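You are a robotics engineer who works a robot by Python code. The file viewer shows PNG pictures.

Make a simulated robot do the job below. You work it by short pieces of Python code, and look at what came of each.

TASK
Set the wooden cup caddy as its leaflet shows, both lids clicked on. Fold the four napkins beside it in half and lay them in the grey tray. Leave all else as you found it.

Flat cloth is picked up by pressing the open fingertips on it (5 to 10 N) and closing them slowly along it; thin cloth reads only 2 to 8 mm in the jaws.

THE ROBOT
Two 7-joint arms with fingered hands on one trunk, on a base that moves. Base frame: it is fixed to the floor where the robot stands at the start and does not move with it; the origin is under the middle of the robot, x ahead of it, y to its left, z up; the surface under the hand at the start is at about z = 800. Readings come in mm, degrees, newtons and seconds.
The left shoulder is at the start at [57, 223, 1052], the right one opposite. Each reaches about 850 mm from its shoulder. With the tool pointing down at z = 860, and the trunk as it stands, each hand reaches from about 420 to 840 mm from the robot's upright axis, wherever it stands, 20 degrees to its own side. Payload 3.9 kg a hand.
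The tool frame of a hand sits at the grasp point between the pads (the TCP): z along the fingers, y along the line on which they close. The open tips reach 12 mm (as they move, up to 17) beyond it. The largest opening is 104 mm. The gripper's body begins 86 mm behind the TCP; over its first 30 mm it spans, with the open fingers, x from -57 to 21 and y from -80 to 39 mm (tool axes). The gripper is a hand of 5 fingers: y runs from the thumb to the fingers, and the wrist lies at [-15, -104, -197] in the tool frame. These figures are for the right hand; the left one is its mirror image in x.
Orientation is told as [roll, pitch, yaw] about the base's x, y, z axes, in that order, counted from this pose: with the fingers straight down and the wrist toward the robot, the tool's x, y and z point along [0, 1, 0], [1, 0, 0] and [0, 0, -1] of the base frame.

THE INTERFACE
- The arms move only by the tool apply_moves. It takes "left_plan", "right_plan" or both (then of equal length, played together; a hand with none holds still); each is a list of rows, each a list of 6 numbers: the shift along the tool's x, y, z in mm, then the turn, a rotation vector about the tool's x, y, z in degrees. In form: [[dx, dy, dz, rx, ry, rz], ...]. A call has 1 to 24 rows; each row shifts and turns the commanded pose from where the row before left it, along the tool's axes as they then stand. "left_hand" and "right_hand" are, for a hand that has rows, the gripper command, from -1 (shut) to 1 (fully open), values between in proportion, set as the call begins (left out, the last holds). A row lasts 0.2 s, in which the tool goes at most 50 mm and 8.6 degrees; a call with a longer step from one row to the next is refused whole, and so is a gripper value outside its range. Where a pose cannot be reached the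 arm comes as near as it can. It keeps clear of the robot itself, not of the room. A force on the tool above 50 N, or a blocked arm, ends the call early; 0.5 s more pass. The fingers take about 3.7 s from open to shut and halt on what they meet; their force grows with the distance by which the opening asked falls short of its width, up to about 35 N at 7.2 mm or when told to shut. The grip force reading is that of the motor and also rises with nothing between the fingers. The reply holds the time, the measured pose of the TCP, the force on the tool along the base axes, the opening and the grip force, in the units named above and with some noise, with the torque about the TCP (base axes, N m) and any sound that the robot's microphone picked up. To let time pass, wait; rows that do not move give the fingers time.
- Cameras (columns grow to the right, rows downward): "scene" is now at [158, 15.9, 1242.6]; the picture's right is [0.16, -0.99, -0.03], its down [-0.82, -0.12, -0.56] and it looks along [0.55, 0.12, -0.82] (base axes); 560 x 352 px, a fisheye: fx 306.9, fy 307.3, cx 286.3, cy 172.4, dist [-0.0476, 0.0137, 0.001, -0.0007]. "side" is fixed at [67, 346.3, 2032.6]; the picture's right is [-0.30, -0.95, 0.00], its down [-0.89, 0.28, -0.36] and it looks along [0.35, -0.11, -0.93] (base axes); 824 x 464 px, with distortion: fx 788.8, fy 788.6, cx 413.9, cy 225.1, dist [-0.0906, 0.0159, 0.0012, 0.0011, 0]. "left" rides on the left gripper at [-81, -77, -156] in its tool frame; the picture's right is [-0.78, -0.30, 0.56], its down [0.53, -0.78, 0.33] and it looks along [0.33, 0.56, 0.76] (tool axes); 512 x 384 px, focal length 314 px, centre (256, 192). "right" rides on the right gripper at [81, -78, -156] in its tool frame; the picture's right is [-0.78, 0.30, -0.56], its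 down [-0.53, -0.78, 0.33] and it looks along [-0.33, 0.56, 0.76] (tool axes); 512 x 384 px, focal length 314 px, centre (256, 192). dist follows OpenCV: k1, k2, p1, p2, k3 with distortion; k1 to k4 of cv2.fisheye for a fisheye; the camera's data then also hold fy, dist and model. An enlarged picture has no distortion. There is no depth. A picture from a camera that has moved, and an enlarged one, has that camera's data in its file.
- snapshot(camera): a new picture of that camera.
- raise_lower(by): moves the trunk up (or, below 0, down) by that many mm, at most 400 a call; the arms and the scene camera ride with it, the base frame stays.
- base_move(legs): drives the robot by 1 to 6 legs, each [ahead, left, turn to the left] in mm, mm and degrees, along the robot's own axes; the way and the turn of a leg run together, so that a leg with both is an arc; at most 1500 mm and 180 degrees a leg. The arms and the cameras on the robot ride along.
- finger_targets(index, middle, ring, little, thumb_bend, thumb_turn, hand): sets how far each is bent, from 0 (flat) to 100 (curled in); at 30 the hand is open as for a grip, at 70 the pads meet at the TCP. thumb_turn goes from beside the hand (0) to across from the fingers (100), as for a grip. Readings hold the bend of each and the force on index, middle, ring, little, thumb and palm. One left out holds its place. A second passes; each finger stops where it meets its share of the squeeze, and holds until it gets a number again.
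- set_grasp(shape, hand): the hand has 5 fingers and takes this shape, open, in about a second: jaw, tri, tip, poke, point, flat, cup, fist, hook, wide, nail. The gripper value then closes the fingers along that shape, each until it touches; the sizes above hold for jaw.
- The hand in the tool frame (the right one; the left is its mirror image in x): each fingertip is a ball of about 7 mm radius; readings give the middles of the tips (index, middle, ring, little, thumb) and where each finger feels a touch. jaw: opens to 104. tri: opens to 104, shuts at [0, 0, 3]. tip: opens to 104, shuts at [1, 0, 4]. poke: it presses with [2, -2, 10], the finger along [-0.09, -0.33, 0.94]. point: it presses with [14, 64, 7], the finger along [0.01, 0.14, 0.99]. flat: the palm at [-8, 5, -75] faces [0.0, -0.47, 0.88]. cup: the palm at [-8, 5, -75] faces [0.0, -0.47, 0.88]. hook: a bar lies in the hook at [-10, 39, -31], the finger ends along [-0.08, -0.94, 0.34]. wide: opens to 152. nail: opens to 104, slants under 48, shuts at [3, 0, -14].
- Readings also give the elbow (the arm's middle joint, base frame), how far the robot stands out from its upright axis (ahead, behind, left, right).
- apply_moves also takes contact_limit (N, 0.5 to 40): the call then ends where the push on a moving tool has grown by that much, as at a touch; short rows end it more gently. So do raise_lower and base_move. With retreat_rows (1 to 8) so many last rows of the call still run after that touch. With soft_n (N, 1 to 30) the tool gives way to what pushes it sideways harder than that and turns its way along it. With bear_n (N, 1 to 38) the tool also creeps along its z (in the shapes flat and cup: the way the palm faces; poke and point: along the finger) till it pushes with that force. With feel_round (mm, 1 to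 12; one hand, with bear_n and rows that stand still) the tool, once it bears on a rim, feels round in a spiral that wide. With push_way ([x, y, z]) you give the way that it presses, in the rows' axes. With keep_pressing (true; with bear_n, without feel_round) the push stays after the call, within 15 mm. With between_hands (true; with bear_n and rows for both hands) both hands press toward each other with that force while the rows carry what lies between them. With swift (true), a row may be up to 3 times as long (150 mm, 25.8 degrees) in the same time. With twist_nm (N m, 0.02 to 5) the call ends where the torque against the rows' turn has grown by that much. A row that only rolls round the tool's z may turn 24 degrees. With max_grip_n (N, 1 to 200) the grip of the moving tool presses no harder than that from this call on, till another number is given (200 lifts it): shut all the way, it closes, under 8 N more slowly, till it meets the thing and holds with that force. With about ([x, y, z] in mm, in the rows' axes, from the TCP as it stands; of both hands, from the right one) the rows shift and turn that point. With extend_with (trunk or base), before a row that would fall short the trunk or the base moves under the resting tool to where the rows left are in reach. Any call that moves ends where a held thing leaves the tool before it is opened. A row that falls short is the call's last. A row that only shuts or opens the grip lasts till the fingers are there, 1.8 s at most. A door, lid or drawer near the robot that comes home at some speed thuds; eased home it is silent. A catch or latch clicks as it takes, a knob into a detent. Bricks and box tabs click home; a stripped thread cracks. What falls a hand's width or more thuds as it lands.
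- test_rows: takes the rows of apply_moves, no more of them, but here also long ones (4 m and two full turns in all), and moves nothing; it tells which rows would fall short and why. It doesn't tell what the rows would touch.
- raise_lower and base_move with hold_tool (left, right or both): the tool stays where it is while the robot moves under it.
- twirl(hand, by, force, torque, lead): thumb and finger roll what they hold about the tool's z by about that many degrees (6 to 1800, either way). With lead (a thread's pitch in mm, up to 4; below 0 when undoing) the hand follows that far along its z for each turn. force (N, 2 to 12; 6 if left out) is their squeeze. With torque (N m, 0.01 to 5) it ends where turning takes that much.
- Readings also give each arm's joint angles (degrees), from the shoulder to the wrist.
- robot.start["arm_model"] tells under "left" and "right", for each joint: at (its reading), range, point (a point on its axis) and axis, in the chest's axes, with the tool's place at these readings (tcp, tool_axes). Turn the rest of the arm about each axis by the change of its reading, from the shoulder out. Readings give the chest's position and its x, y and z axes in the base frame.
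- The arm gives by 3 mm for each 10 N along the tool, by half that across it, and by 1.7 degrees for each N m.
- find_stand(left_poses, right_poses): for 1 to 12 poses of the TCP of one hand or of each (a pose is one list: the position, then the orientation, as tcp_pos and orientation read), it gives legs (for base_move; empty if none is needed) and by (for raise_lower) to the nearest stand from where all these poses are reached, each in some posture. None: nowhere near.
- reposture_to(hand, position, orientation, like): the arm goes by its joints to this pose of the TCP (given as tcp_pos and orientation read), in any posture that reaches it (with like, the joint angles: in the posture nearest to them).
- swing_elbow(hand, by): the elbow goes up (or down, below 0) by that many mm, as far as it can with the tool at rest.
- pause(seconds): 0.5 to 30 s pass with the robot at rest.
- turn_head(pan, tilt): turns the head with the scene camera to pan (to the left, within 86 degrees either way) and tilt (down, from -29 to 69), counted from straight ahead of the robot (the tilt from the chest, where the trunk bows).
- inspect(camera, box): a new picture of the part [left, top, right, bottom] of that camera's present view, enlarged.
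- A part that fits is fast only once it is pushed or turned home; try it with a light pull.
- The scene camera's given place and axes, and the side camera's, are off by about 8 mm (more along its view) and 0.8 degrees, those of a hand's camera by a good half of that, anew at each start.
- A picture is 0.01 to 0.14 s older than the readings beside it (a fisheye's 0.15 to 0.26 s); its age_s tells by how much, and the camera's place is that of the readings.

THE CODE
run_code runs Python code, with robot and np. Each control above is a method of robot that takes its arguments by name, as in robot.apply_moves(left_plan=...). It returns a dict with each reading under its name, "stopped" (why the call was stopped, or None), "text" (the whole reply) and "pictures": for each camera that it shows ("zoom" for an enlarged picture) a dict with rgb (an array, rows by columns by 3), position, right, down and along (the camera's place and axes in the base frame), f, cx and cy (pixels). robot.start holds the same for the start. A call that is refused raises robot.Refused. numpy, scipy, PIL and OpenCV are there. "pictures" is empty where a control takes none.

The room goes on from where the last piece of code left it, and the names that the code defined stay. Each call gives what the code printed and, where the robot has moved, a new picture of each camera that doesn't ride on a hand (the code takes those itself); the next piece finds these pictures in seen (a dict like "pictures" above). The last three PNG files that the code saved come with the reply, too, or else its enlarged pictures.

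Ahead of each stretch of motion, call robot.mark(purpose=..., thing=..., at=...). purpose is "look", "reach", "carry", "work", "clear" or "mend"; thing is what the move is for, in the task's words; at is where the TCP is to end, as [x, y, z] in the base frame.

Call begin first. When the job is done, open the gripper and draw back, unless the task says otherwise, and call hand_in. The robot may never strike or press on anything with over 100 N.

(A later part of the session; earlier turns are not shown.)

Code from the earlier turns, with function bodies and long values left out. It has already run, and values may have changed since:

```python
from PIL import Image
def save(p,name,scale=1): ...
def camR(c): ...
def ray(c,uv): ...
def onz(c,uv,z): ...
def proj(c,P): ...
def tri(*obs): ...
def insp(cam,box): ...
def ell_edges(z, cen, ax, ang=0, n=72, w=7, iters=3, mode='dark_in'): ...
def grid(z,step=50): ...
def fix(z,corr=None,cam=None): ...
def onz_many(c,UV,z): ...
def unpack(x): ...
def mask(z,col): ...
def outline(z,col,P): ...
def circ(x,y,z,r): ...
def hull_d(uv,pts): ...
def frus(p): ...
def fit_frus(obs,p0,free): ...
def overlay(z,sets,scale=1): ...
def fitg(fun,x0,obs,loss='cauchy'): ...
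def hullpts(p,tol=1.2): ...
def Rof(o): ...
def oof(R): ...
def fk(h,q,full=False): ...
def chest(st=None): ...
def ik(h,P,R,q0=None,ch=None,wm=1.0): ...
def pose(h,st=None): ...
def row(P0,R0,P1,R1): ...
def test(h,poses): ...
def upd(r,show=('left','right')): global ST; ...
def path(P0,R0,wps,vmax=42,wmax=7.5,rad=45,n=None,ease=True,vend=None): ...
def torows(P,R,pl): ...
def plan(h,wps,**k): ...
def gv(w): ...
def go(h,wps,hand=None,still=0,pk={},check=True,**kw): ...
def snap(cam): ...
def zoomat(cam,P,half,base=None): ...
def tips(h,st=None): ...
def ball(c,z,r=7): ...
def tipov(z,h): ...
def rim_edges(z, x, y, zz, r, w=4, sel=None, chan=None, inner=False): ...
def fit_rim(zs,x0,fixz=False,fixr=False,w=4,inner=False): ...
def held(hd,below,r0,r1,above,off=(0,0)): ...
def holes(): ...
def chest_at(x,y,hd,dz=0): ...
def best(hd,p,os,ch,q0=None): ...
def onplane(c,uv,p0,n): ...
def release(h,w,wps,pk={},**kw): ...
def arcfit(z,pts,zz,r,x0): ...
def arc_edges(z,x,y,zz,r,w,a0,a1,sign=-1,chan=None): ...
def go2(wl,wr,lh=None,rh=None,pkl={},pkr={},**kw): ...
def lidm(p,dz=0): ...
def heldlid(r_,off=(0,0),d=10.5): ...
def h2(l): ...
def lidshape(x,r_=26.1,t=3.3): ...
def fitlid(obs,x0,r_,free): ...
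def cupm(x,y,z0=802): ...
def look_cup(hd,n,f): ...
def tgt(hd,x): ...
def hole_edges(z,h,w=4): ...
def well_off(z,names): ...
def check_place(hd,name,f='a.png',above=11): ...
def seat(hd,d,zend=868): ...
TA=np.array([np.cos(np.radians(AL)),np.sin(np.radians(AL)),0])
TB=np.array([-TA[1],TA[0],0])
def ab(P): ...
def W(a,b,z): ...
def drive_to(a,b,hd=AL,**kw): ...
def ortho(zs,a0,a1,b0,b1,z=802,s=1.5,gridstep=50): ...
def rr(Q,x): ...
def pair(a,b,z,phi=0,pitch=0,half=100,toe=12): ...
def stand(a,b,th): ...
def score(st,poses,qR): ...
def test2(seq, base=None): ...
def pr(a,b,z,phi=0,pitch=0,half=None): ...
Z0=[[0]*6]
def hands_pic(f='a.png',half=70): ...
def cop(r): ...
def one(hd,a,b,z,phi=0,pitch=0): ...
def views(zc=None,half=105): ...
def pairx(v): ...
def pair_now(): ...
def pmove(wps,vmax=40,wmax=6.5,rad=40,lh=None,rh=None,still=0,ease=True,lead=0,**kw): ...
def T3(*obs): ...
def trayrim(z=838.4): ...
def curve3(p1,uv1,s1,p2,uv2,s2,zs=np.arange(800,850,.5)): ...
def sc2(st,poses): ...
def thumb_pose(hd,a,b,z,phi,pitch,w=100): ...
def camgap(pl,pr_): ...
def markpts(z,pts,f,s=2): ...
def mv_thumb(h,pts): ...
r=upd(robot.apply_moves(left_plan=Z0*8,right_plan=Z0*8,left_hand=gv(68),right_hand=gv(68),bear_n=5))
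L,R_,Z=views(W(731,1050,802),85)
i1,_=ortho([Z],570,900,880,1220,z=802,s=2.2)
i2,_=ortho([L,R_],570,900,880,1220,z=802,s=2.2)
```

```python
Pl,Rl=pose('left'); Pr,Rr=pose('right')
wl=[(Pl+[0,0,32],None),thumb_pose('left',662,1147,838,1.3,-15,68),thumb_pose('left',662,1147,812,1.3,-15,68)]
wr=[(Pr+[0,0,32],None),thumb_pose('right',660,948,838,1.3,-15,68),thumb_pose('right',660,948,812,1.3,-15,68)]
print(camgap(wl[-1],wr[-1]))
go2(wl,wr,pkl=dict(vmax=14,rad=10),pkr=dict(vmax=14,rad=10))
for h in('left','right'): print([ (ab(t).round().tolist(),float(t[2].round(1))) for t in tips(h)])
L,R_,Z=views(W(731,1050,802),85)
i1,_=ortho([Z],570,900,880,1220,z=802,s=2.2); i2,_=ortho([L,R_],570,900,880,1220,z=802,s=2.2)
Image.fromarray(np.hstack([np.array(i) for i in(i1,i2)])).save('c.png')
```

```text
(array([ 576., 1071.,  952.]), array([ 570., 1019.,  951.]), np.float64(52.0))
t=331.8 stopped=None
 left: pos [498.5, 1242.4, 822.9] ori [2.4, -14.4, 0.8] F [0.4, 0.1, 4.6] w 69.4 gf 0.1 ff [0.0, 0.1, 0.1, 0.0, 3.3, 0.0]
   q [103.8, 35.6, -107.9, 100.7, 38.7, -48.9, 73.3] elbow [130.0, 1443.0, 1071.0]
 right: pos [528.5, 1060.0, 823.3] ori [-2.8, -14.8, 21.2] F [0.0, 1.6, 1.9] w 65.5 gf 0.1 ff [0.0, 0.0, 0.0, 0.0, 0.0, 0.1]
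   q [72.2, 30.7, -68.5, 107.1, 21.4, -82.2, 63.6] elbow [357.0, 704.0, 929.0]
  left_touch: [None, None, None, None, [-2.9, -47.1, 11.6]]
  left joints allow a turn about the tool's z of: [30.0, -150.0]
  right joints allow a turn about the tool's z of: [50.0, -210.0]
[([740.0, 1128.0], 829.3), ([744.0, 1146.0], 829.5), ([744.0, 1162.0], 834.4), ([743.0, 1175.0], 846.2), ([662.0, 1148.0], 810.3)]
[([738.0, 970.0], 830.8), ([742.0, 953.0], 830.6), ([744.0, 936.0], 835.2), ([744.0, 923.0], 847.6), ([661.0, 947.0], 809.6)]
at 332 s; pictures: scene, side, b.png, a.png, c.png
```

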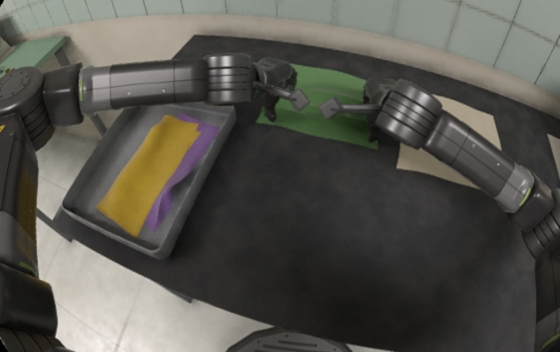

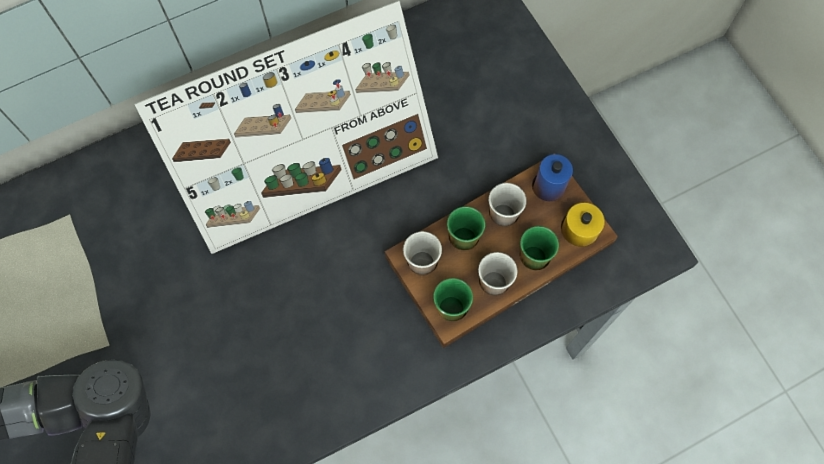

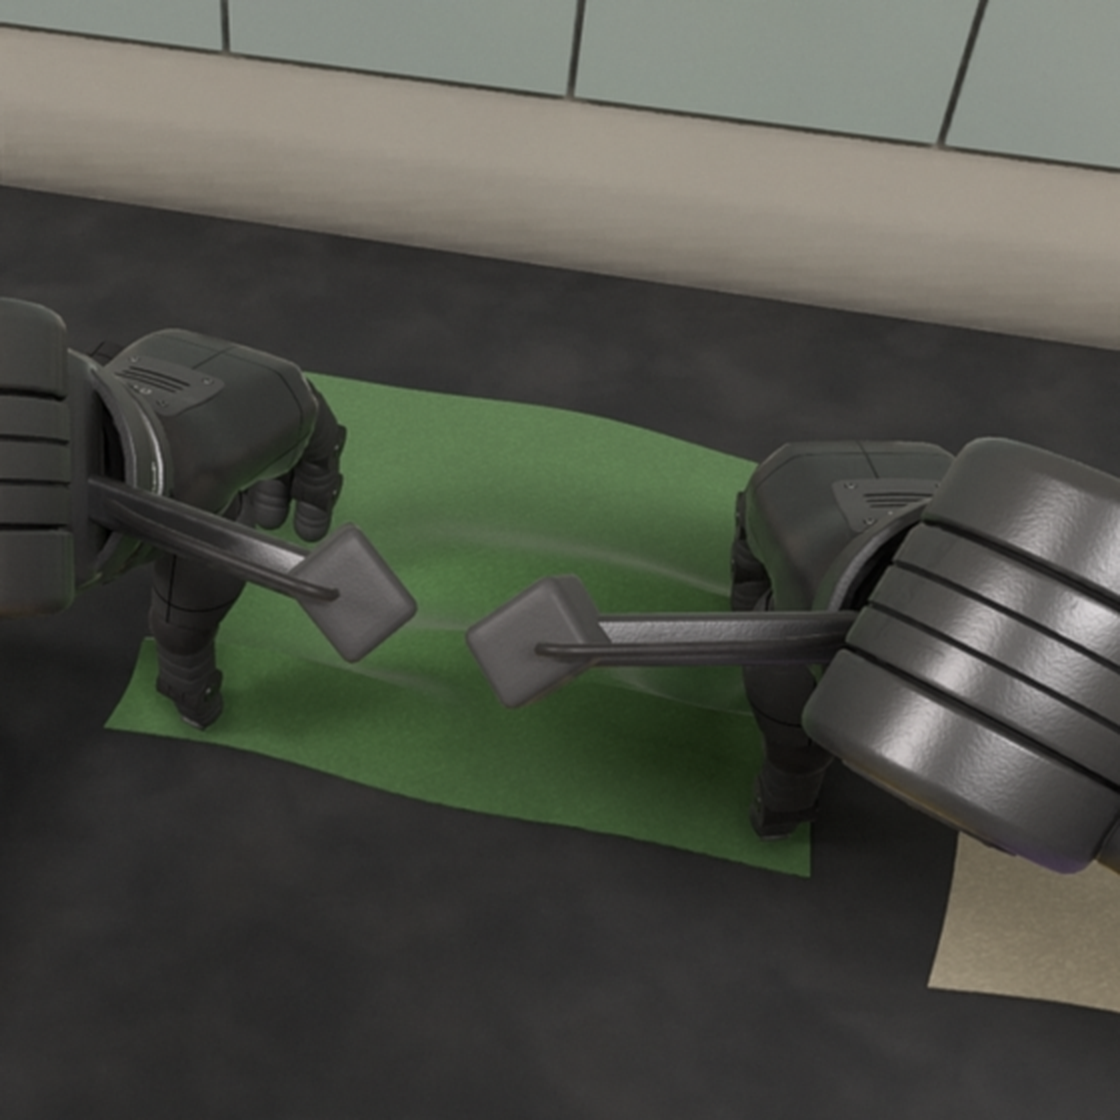

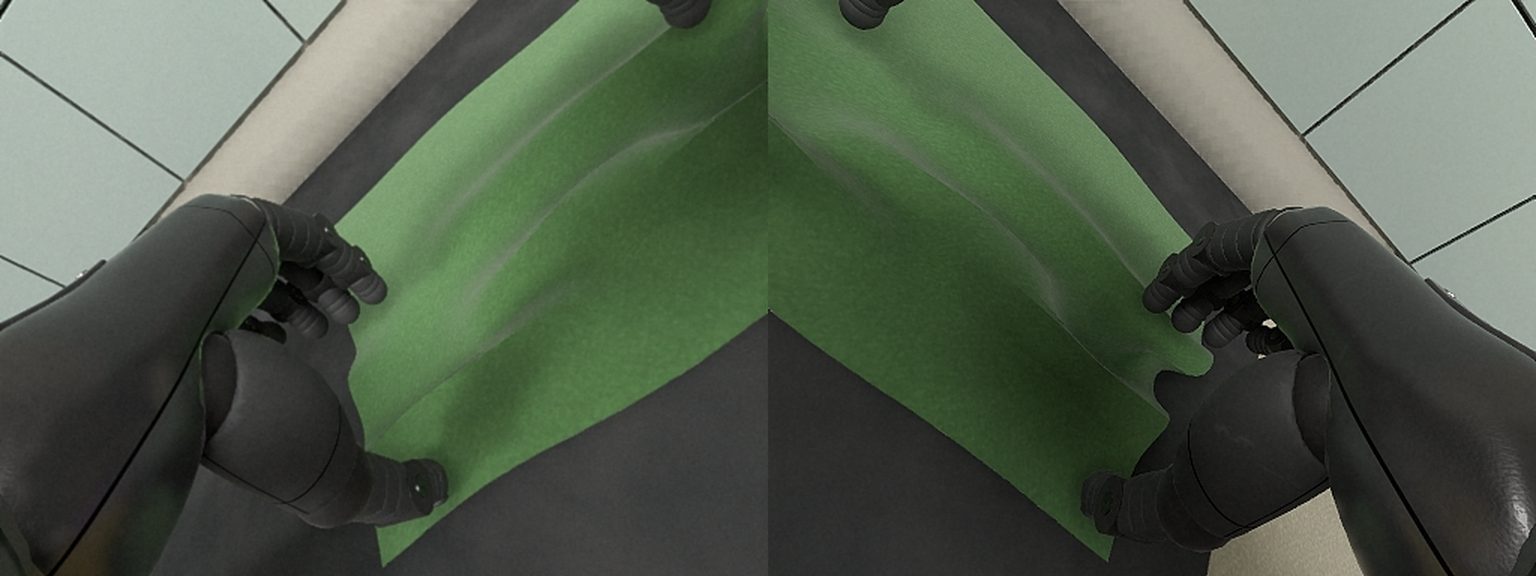

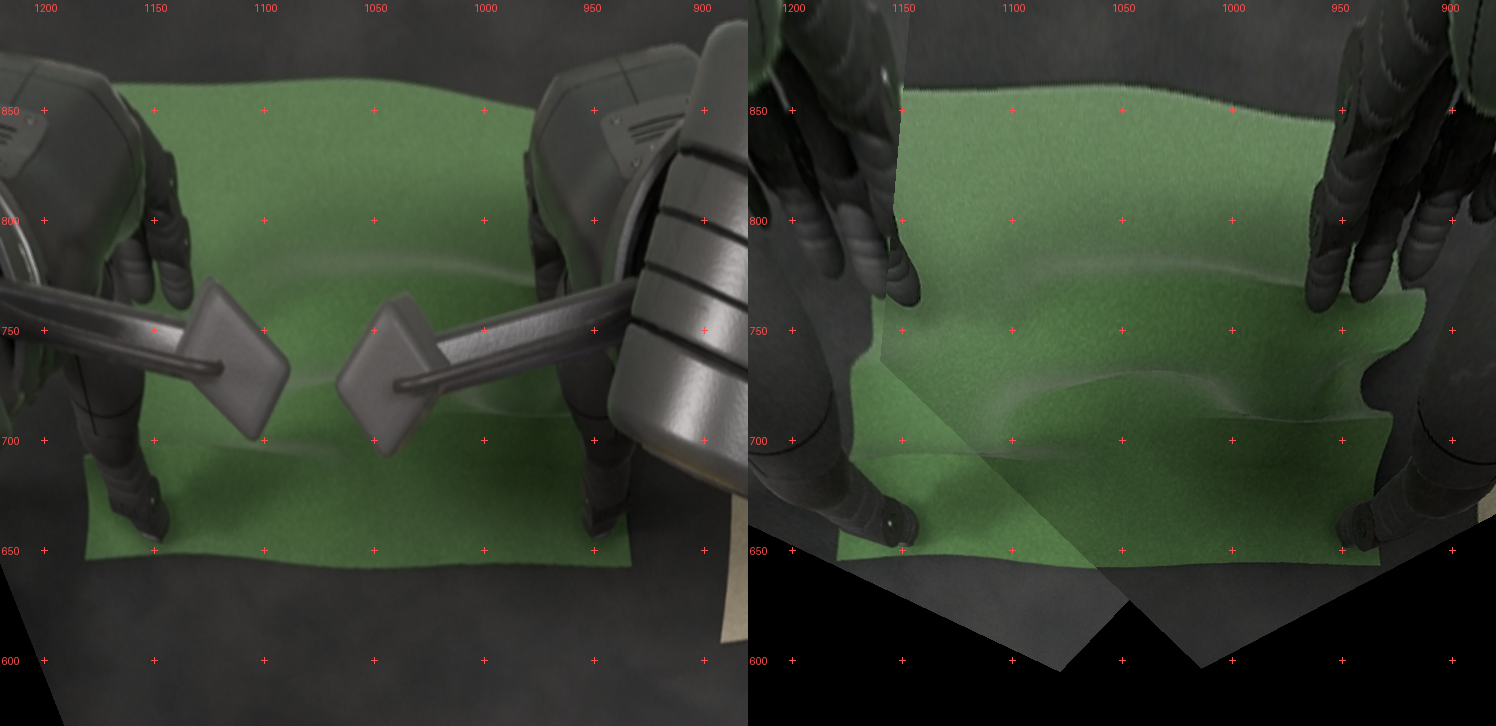

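```python
dl=pose('left')[1].T@(-TA*26/6); dr=pose('right')[1].T@(-TA*32/6)
r=upd(robot.apply_moves(left_plan=[[*map(float,dl),0,0,0]]*6,right_plan=[[*map(float,dr),0,0,0]]*6,bear_n=3))
for h in('left','right'): print([ (ab(t).round().tolist(),float(t[2].round(1))) for t in tips(h)])
L,R_,Z=views(W(731,1050,802),85)
i1,_=ortho([Z],570,900,880,1220,z=802,s=2.2); i2,_=ortho([L,R_],570,900,880,1220,z=802,s=2.2)
Image.fromarray(np.hstack([np.array(i) for i in(i1,i2)])).save('c.png')
```

```text
t=333.5 stopped=None
 left: pos [475.7, 1239.2, 822.6] ori [2.6, -14.7, 0.7] F [3.7, 0.3, 7.6] w 67.9 gf 0.1 ff [0.0, 0.1, 0.1, 0.0, 7.6, 0.0]
   q [103.2, 38.3, -107.3, 106.5, 35.7, -51.9, 75.6] elbow [119.0, 1452.0, 1068.0]
 right: pos [500.1, 1055.0, 823.1] ori [-2.7, -15.1, 21.1] F [5.2, 2.1, 8.3] w 67.2 gf 0.0 ff [0.1, 0.0, 0.0, 0.0, 1.2, 0.0]
   q [70.4, 31.5, -68.5, 113.2, 19.5, -86.5, 66.0] elbow [353.0, 698.0, 922.0]
  left_touch: [None, None, None, None, [-4.3, -44.5, 11.2]]
  right_touch: [None, None, None, None, [3.1, -42.5, 11.9]]
  left joints allow a turn about the tool's z of: [30.0, -130.0]
  right joints allow a turn about the tool's z of: [40.0, -230.0]
[([717.0, 1129.0], 829.2), ([721.0, 1146.0], 829.5), ([721.0, 1162.0], 834.4), ([719.0, 1176.0], 846.2), ([641.0, 1148.0], 810.4)]
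[([710.0, 969.0], 830.8), ([713.0, 953.0], 830.5), ([715.0, 936.0], 835.1), ([715.0, 923.0], 847.5), ([635.0, 947.0], 810.7)]
at 334 s; pictures: scene, side, b.png, a.png, c.png
```

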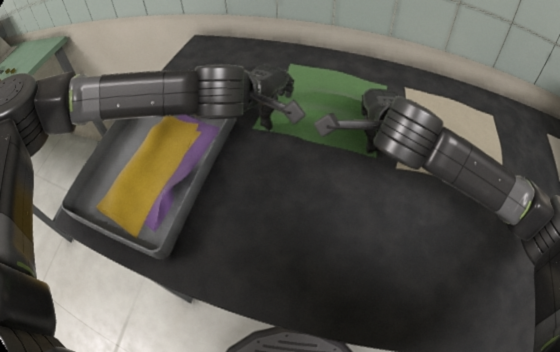

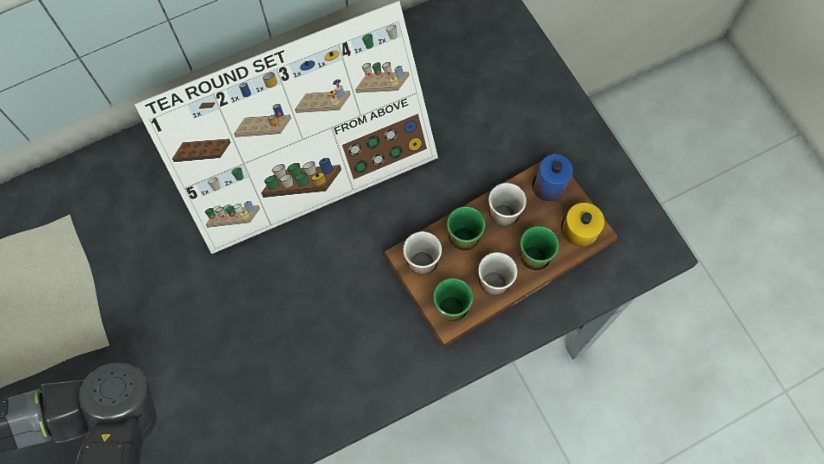

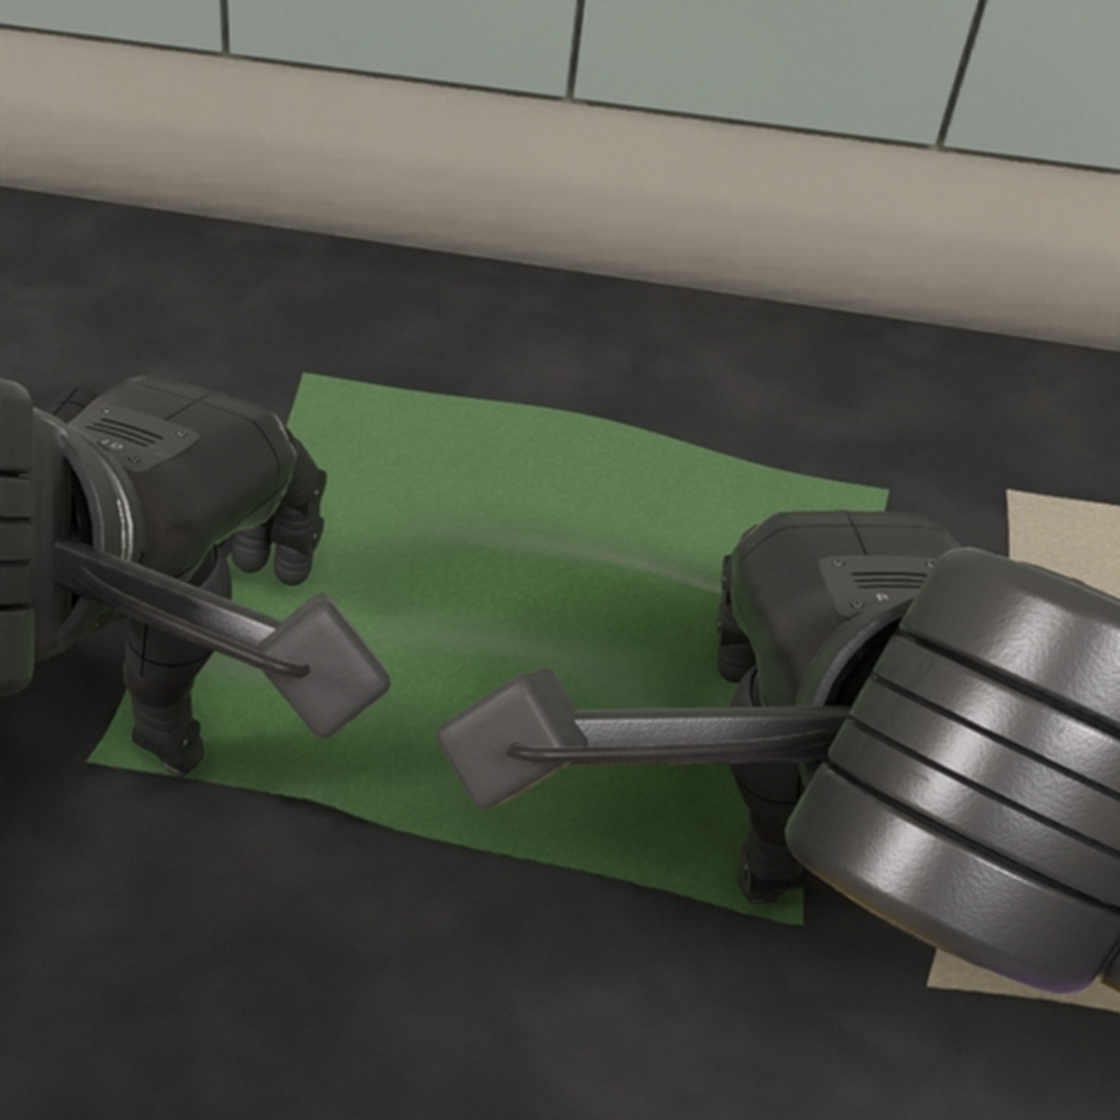

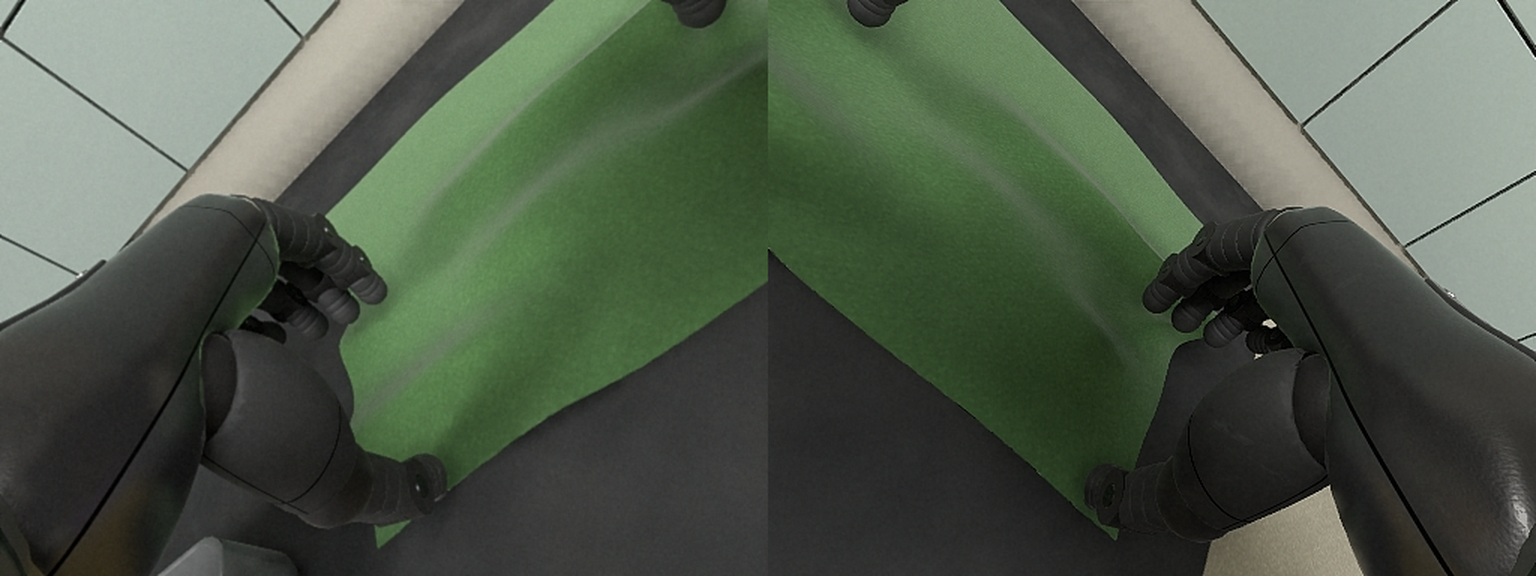

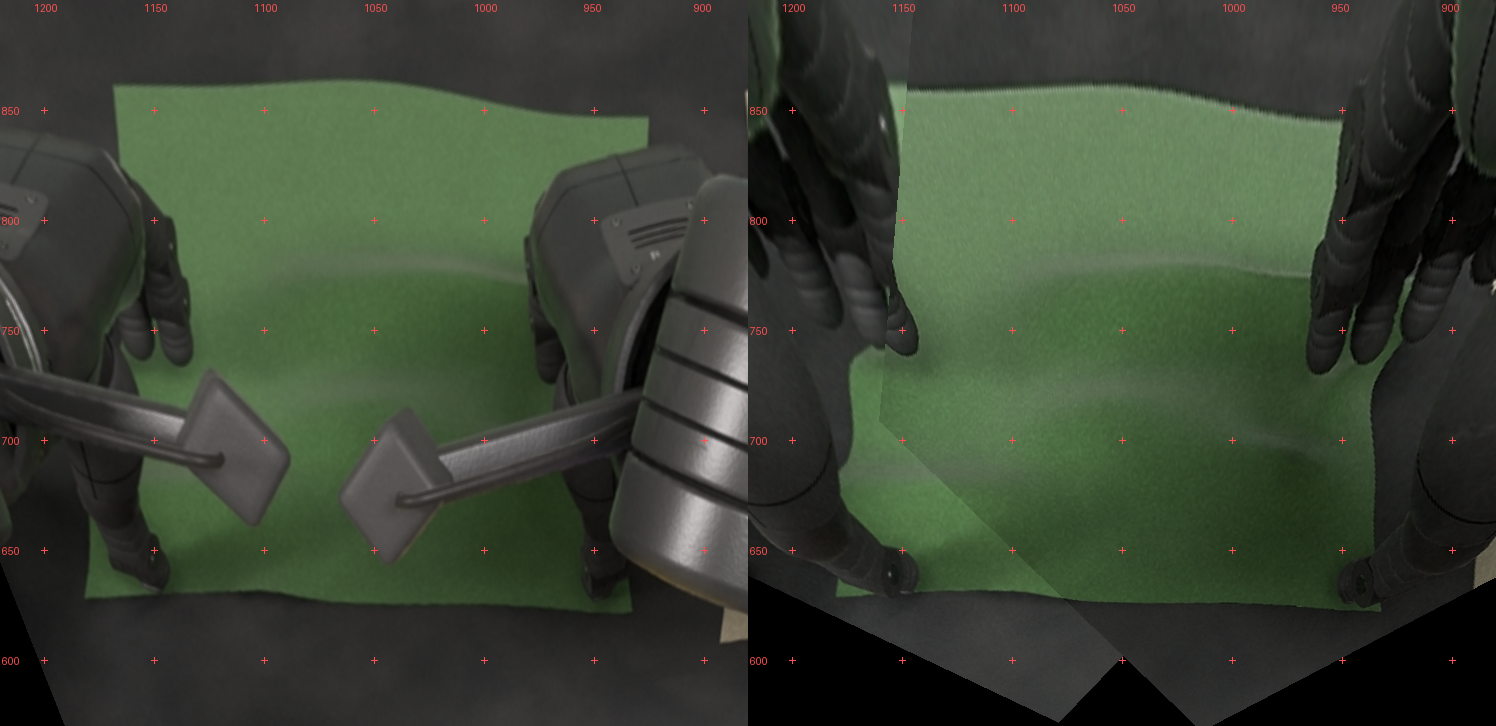

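```python
dl=pose('left')[1].T@(-TA*8/3); dr=pose('right')[1].T@(-TA*13/3)
r=upd(robot.apply_moves(left_plan=[[*map(float,dl),0,0,0]]*3,right_plan=[[*map(float,dr),0,0,0]]*3,bear_n=3),())
Pl,Rl=pose('left'); Pr,Rr=pose('right')
robot.mark(purpose='reach',thing='green napkin',at=[float(x) for x in W(735,1046,845)])
go2([(Pl+[0,0,25],None),one('left',742,1141,848,1.3,-0.5)],[(Pr+[0,0,25],None),one('right',729,951,848,1.3,-0.5)],lh=gv(62),rh=gv(62),pkl=dict(vmax=18,rad=12),pkr=dict(vmax=18,rad=12))
for h in('left','right'): print([ (ab(t).round().tolist(),float(t[2].round(1))) for t in tips(h)])
L,R_,Z=views(W(731,1050,802),85)
i1,_=ortho([Z],570,900,880,1220,z=802,s=2.2); i2,_=ortho([L,R_],570,900,880,1220,z=802,s=2.2)
Image.fromarray(np.hstack([np.array(i) for i in(i1,i2)])).save('c.png')
```

```text
t=334.9 stopped=None
  left_touch: [None, None, None, None, [-4.2, -47.1, 10.7]]
  left joints allow a turn about the tool's z of: [30.0, -130.0]
  right joints allow a turn about the tool's z of: [40.0, -230.0]
t=336.9 stopped=None
 left: pos [537.2, 1249.2, 844.3] ori [0.1, -0.2, 0.9] F [0.0, -0.2, 0.0] w 60.0 gf 0.0 ff [0.0, 0.1, 0.0, 0.0, 0.1, 0.0]
   q [108.3, 26.4, -106.1, 79.2, 74.3, -50.2, 45.0] elbow [167.0, 1405.0, 1094.0]
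 right: pos [557.4, 1060.1, 844.5] ori [-0.3, -0.6, 21.3] F [-0.2, 0.9, -0.3] w 62.6 gf 0.0 ff [0.1, 0.0, 0.1, 0.1, 0.0, 0.0]
   q [78.6, 26.6, -62.1, 92.1, 40.9, -84.9, 51.2] elbow [372.0, 731.0, 955.0]
  left joints allow a turn about the tool's z of: [80.0, -100.0]
  right joints allow a turn about the tool's z of: [110.0, -110.0]
[([776.0, 1129.0], 840.5), ([779.0, 1146.0], 840.0), ([782.0, 1161.0], 844.7), ([786.0, 1177.0], 856.4), ([702.0, 1147.0], 841.4)]
[([764.0, 965.0], 841.8), ([768.0, 947.0], 840.8), ([771.0, 932.0], 845.6), ([776.0, 917.0], 857.3), ([690.0, 943.0], 841.8)]
at 337 s; pictures: scene, side, b.png, a.png, c.png
```

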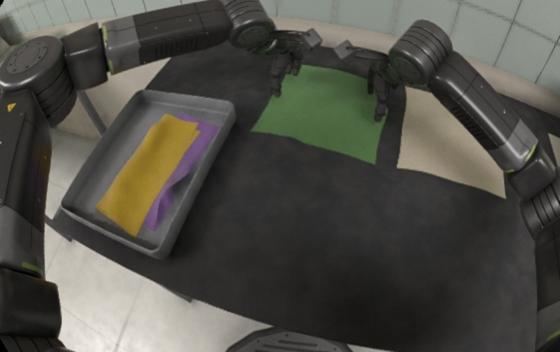

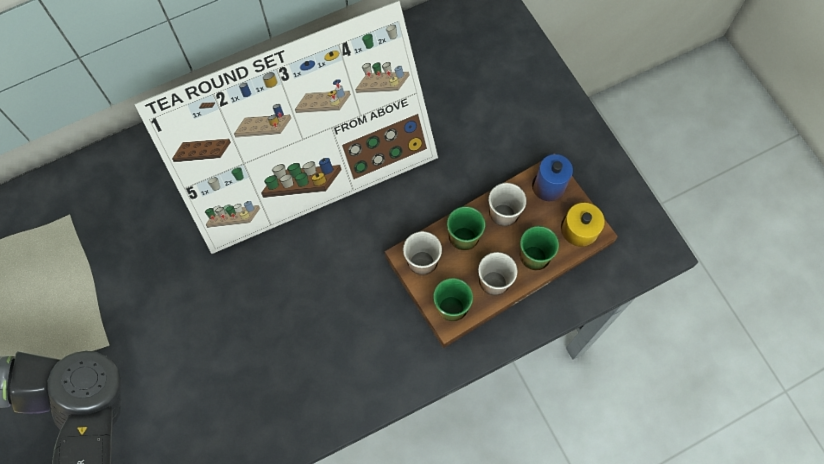

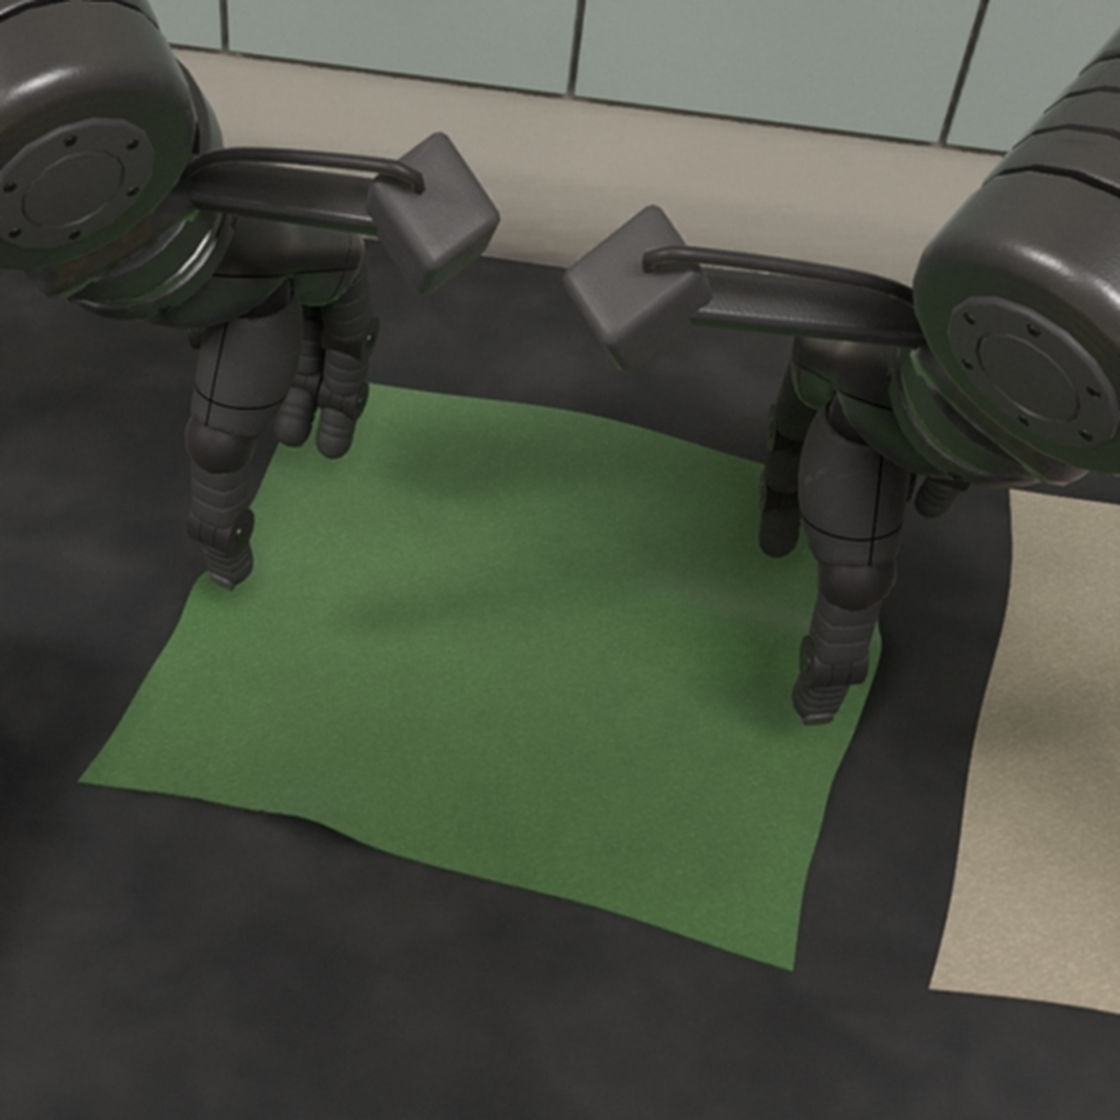

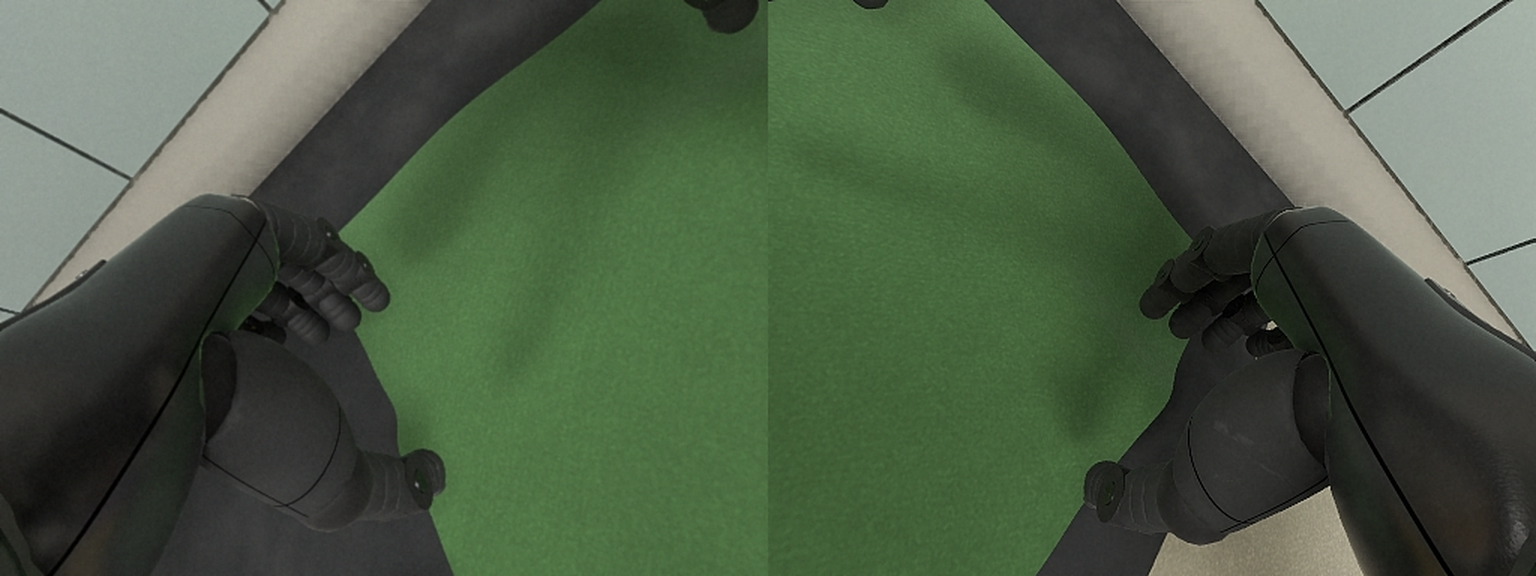

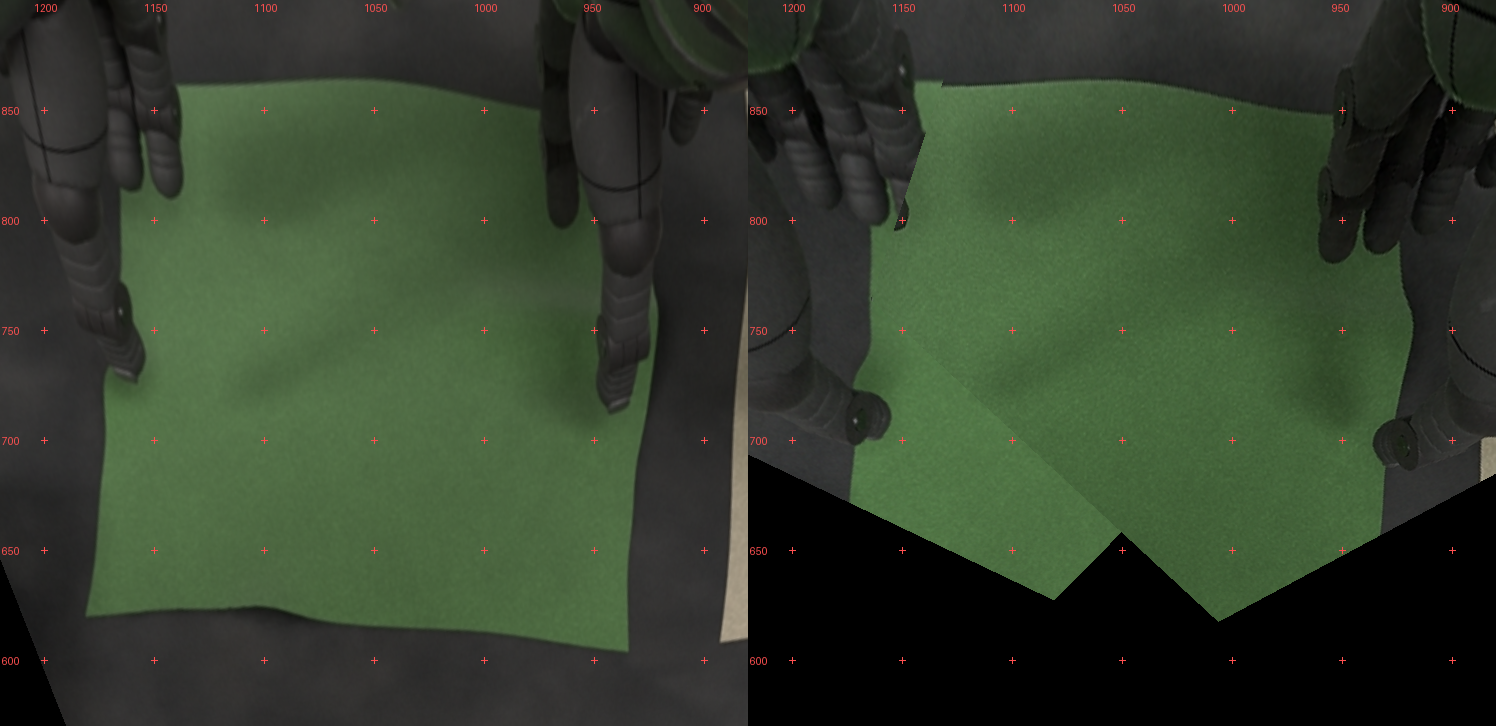

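```python
w={}
for h,mid in(('left',744),('right',729.5)):
    t=tips(h); m=(ab(t[4])[0]+(ab(t[0])[0]+ab(t[1])[0])/2)/2; P,R=pose(h)
    w[h]=[(P+TA*(mid-m)+TB*4+[0,0,816-P[2]],None)]
go2(w['left'],w['right'],pkl=dict(vmax=14),pkr=dict(vmax=14))
r=upd(robot.apply_moves(left_plan=Z0*6,right_plan=Z0*6,bear_n=9),())
for h in('left','right'): print([ (ab(t).round().tolist(),float(t[2].round(1))) for t in tips(h)], r[h+'_finger forces'],r[h+'_contact_force'])
robot.mark(purpose='work',thing='green napkin',at=[float(x) for x in W(737,1050,812)])
r=upd(robot.apply_moves(left_plan=Z0*9,right_plan=Z0*9,left_hand=-1,right_hand=-1,bear_n=9,max_grip_n=15))
print(pair_now())
for h in('left','right'): print([ (ab(t).round().tolist(),float(t[2].round(1))) for t in tips(h)], r[h+'_finger forces'])
L,R_,Z=views(W(731,1050,802),85)
i1,_=ortho([Z],570,900,880,1220,z=802,s=2.2); i2,_=ortho([L,R_],570,900,880,1220,z=802,s=2.2)
Image.fromarray(np.hstack([np.array(i) for i in(i1,i2)])).save('c.png')
```

```text
t=338.4 stopped=None
 left: pos [541.6, 1254.7, 816.3] ori [0.1, -0.3, 0.9] F [0.5, 0.1, -0.1] w 60.0 gf 0.1 ff [0.1, 0.1, 0.1, 0.0, 0.1, 0.0]
   q [105.1, 26.0, -106.5, 77.2, 72.1, -47.7, 45.0] elbow [170.0, 1404.0, 1078.0]
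 right: pos [557.8, 1064.4, 816.2] ori [-0.2, -0.8, 21.3] F [-0.1, 0.9, -0.1] w 62.6 gf 0.1 ff [0.1, 0.0, 0.1, 0.1, 0.0, 0.0]
   q [75.9, 26.0, -63.2, 91.1, 38.3, -82.1, 51.8] elbow [368.0, 732.0, 941.0]
  left joints allow a turn about the tool's z of: [70.0, -100.0]
  right joints allow a turn about the tool's z of: [110.0, -110.0]
t=340.2 stopped=None
  left_mean force: [0.54, 0.13, 7.85]
  right_mean force: [0.44, 1.07, 7.21]
  left joints allow a turn about the tool's z of: [70.0, -100.0]
  right joints allow a turn about the tool's z of: [110.0, -110.0]
[([782.0, 1134.0], 808.5), ([784.0, 1151.0], 808.0), ([788.0, 1166.0], 812.6), ([792.0, 1181.0], 824.3), ([707.0, 1151.0], 809.4)] [0.0, 0.0, 0.1, 0.1, 0.0, 0.1] [0.9, 0.2, 10.7]
[([766.0, 969.0], 809.6), ([770.0, 952.0], 808.5), ([773.0, 936.0], 813.3), ([779.0, 921.0], 824.8), ([692.0, 948.0], 809.8)] [0.0, 0.1, 0.1, 0.0, 0.0, 0.0] [0.3, 1.0, 9.3]
t=344.1 stopped=None
 left: pos [543.0, 1253.9, 812.7] ori [-0.1, -0.8, 1.1] F [2.6, 1.0, 10.0] w 2.6 gf 15.2 ff [0.1, 0.0, 0.0, 0.0, 0.0, 0.0]
   q [104.2, 25.7, -106.2, 76.5, 71.2, -47.2, 45.2] elbow [171.0, 1403.0, 1073.0]
 right: pos [558.8, 1064.4, 810.9] ori [0.0, -0.6, 21.1] F [-0.8, -1.2, 9.2] w 2.4 gf 15.6 ff [0.0, 0.0, 0.0, 0.0, 0.0, 0.0]
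   q [75.3, 25.7, -63.1, 90.1, 37.9, -81.3, 51.5] elbow [367.0, 733.0, 938.0]
  left_mean force: [2.02, 0.64, 8.99]
  right_mean force: [-1.25, -0.15, 8.59]
  left joints allow a turn about the tool's z of: [70.0, -100.0]
  right joints allow a turn about the tool's z of: [110.0, -110.0]
[ 748.8 1050.   812.7    1.4   -0.7   94.5   -1.8  -21. ]
[([749.0, 1139.0], 808.7), ([752.0, 1154.0], 811.1), ([751.0, 1171.0], 812.2), ([754.0, 1186.0], 824.1), ([737.0, 1146.0], 811.7)] [0.1, 0.0, 0.0, 0.0, 0.0, 0.0]
[([727.0, 961.0], 808.3), ([734.0, 945.0], 810.0), ([736.0, 928.0], 810.3), ([741.0, 914.0], 823.4), ([723.0, 952.0], 810.9)] [0.0, 0.0, 0.0, 0.0, 0.0, 0.0]
at 344 s; pictures: scene, side, b.png, a.png, c.png
```

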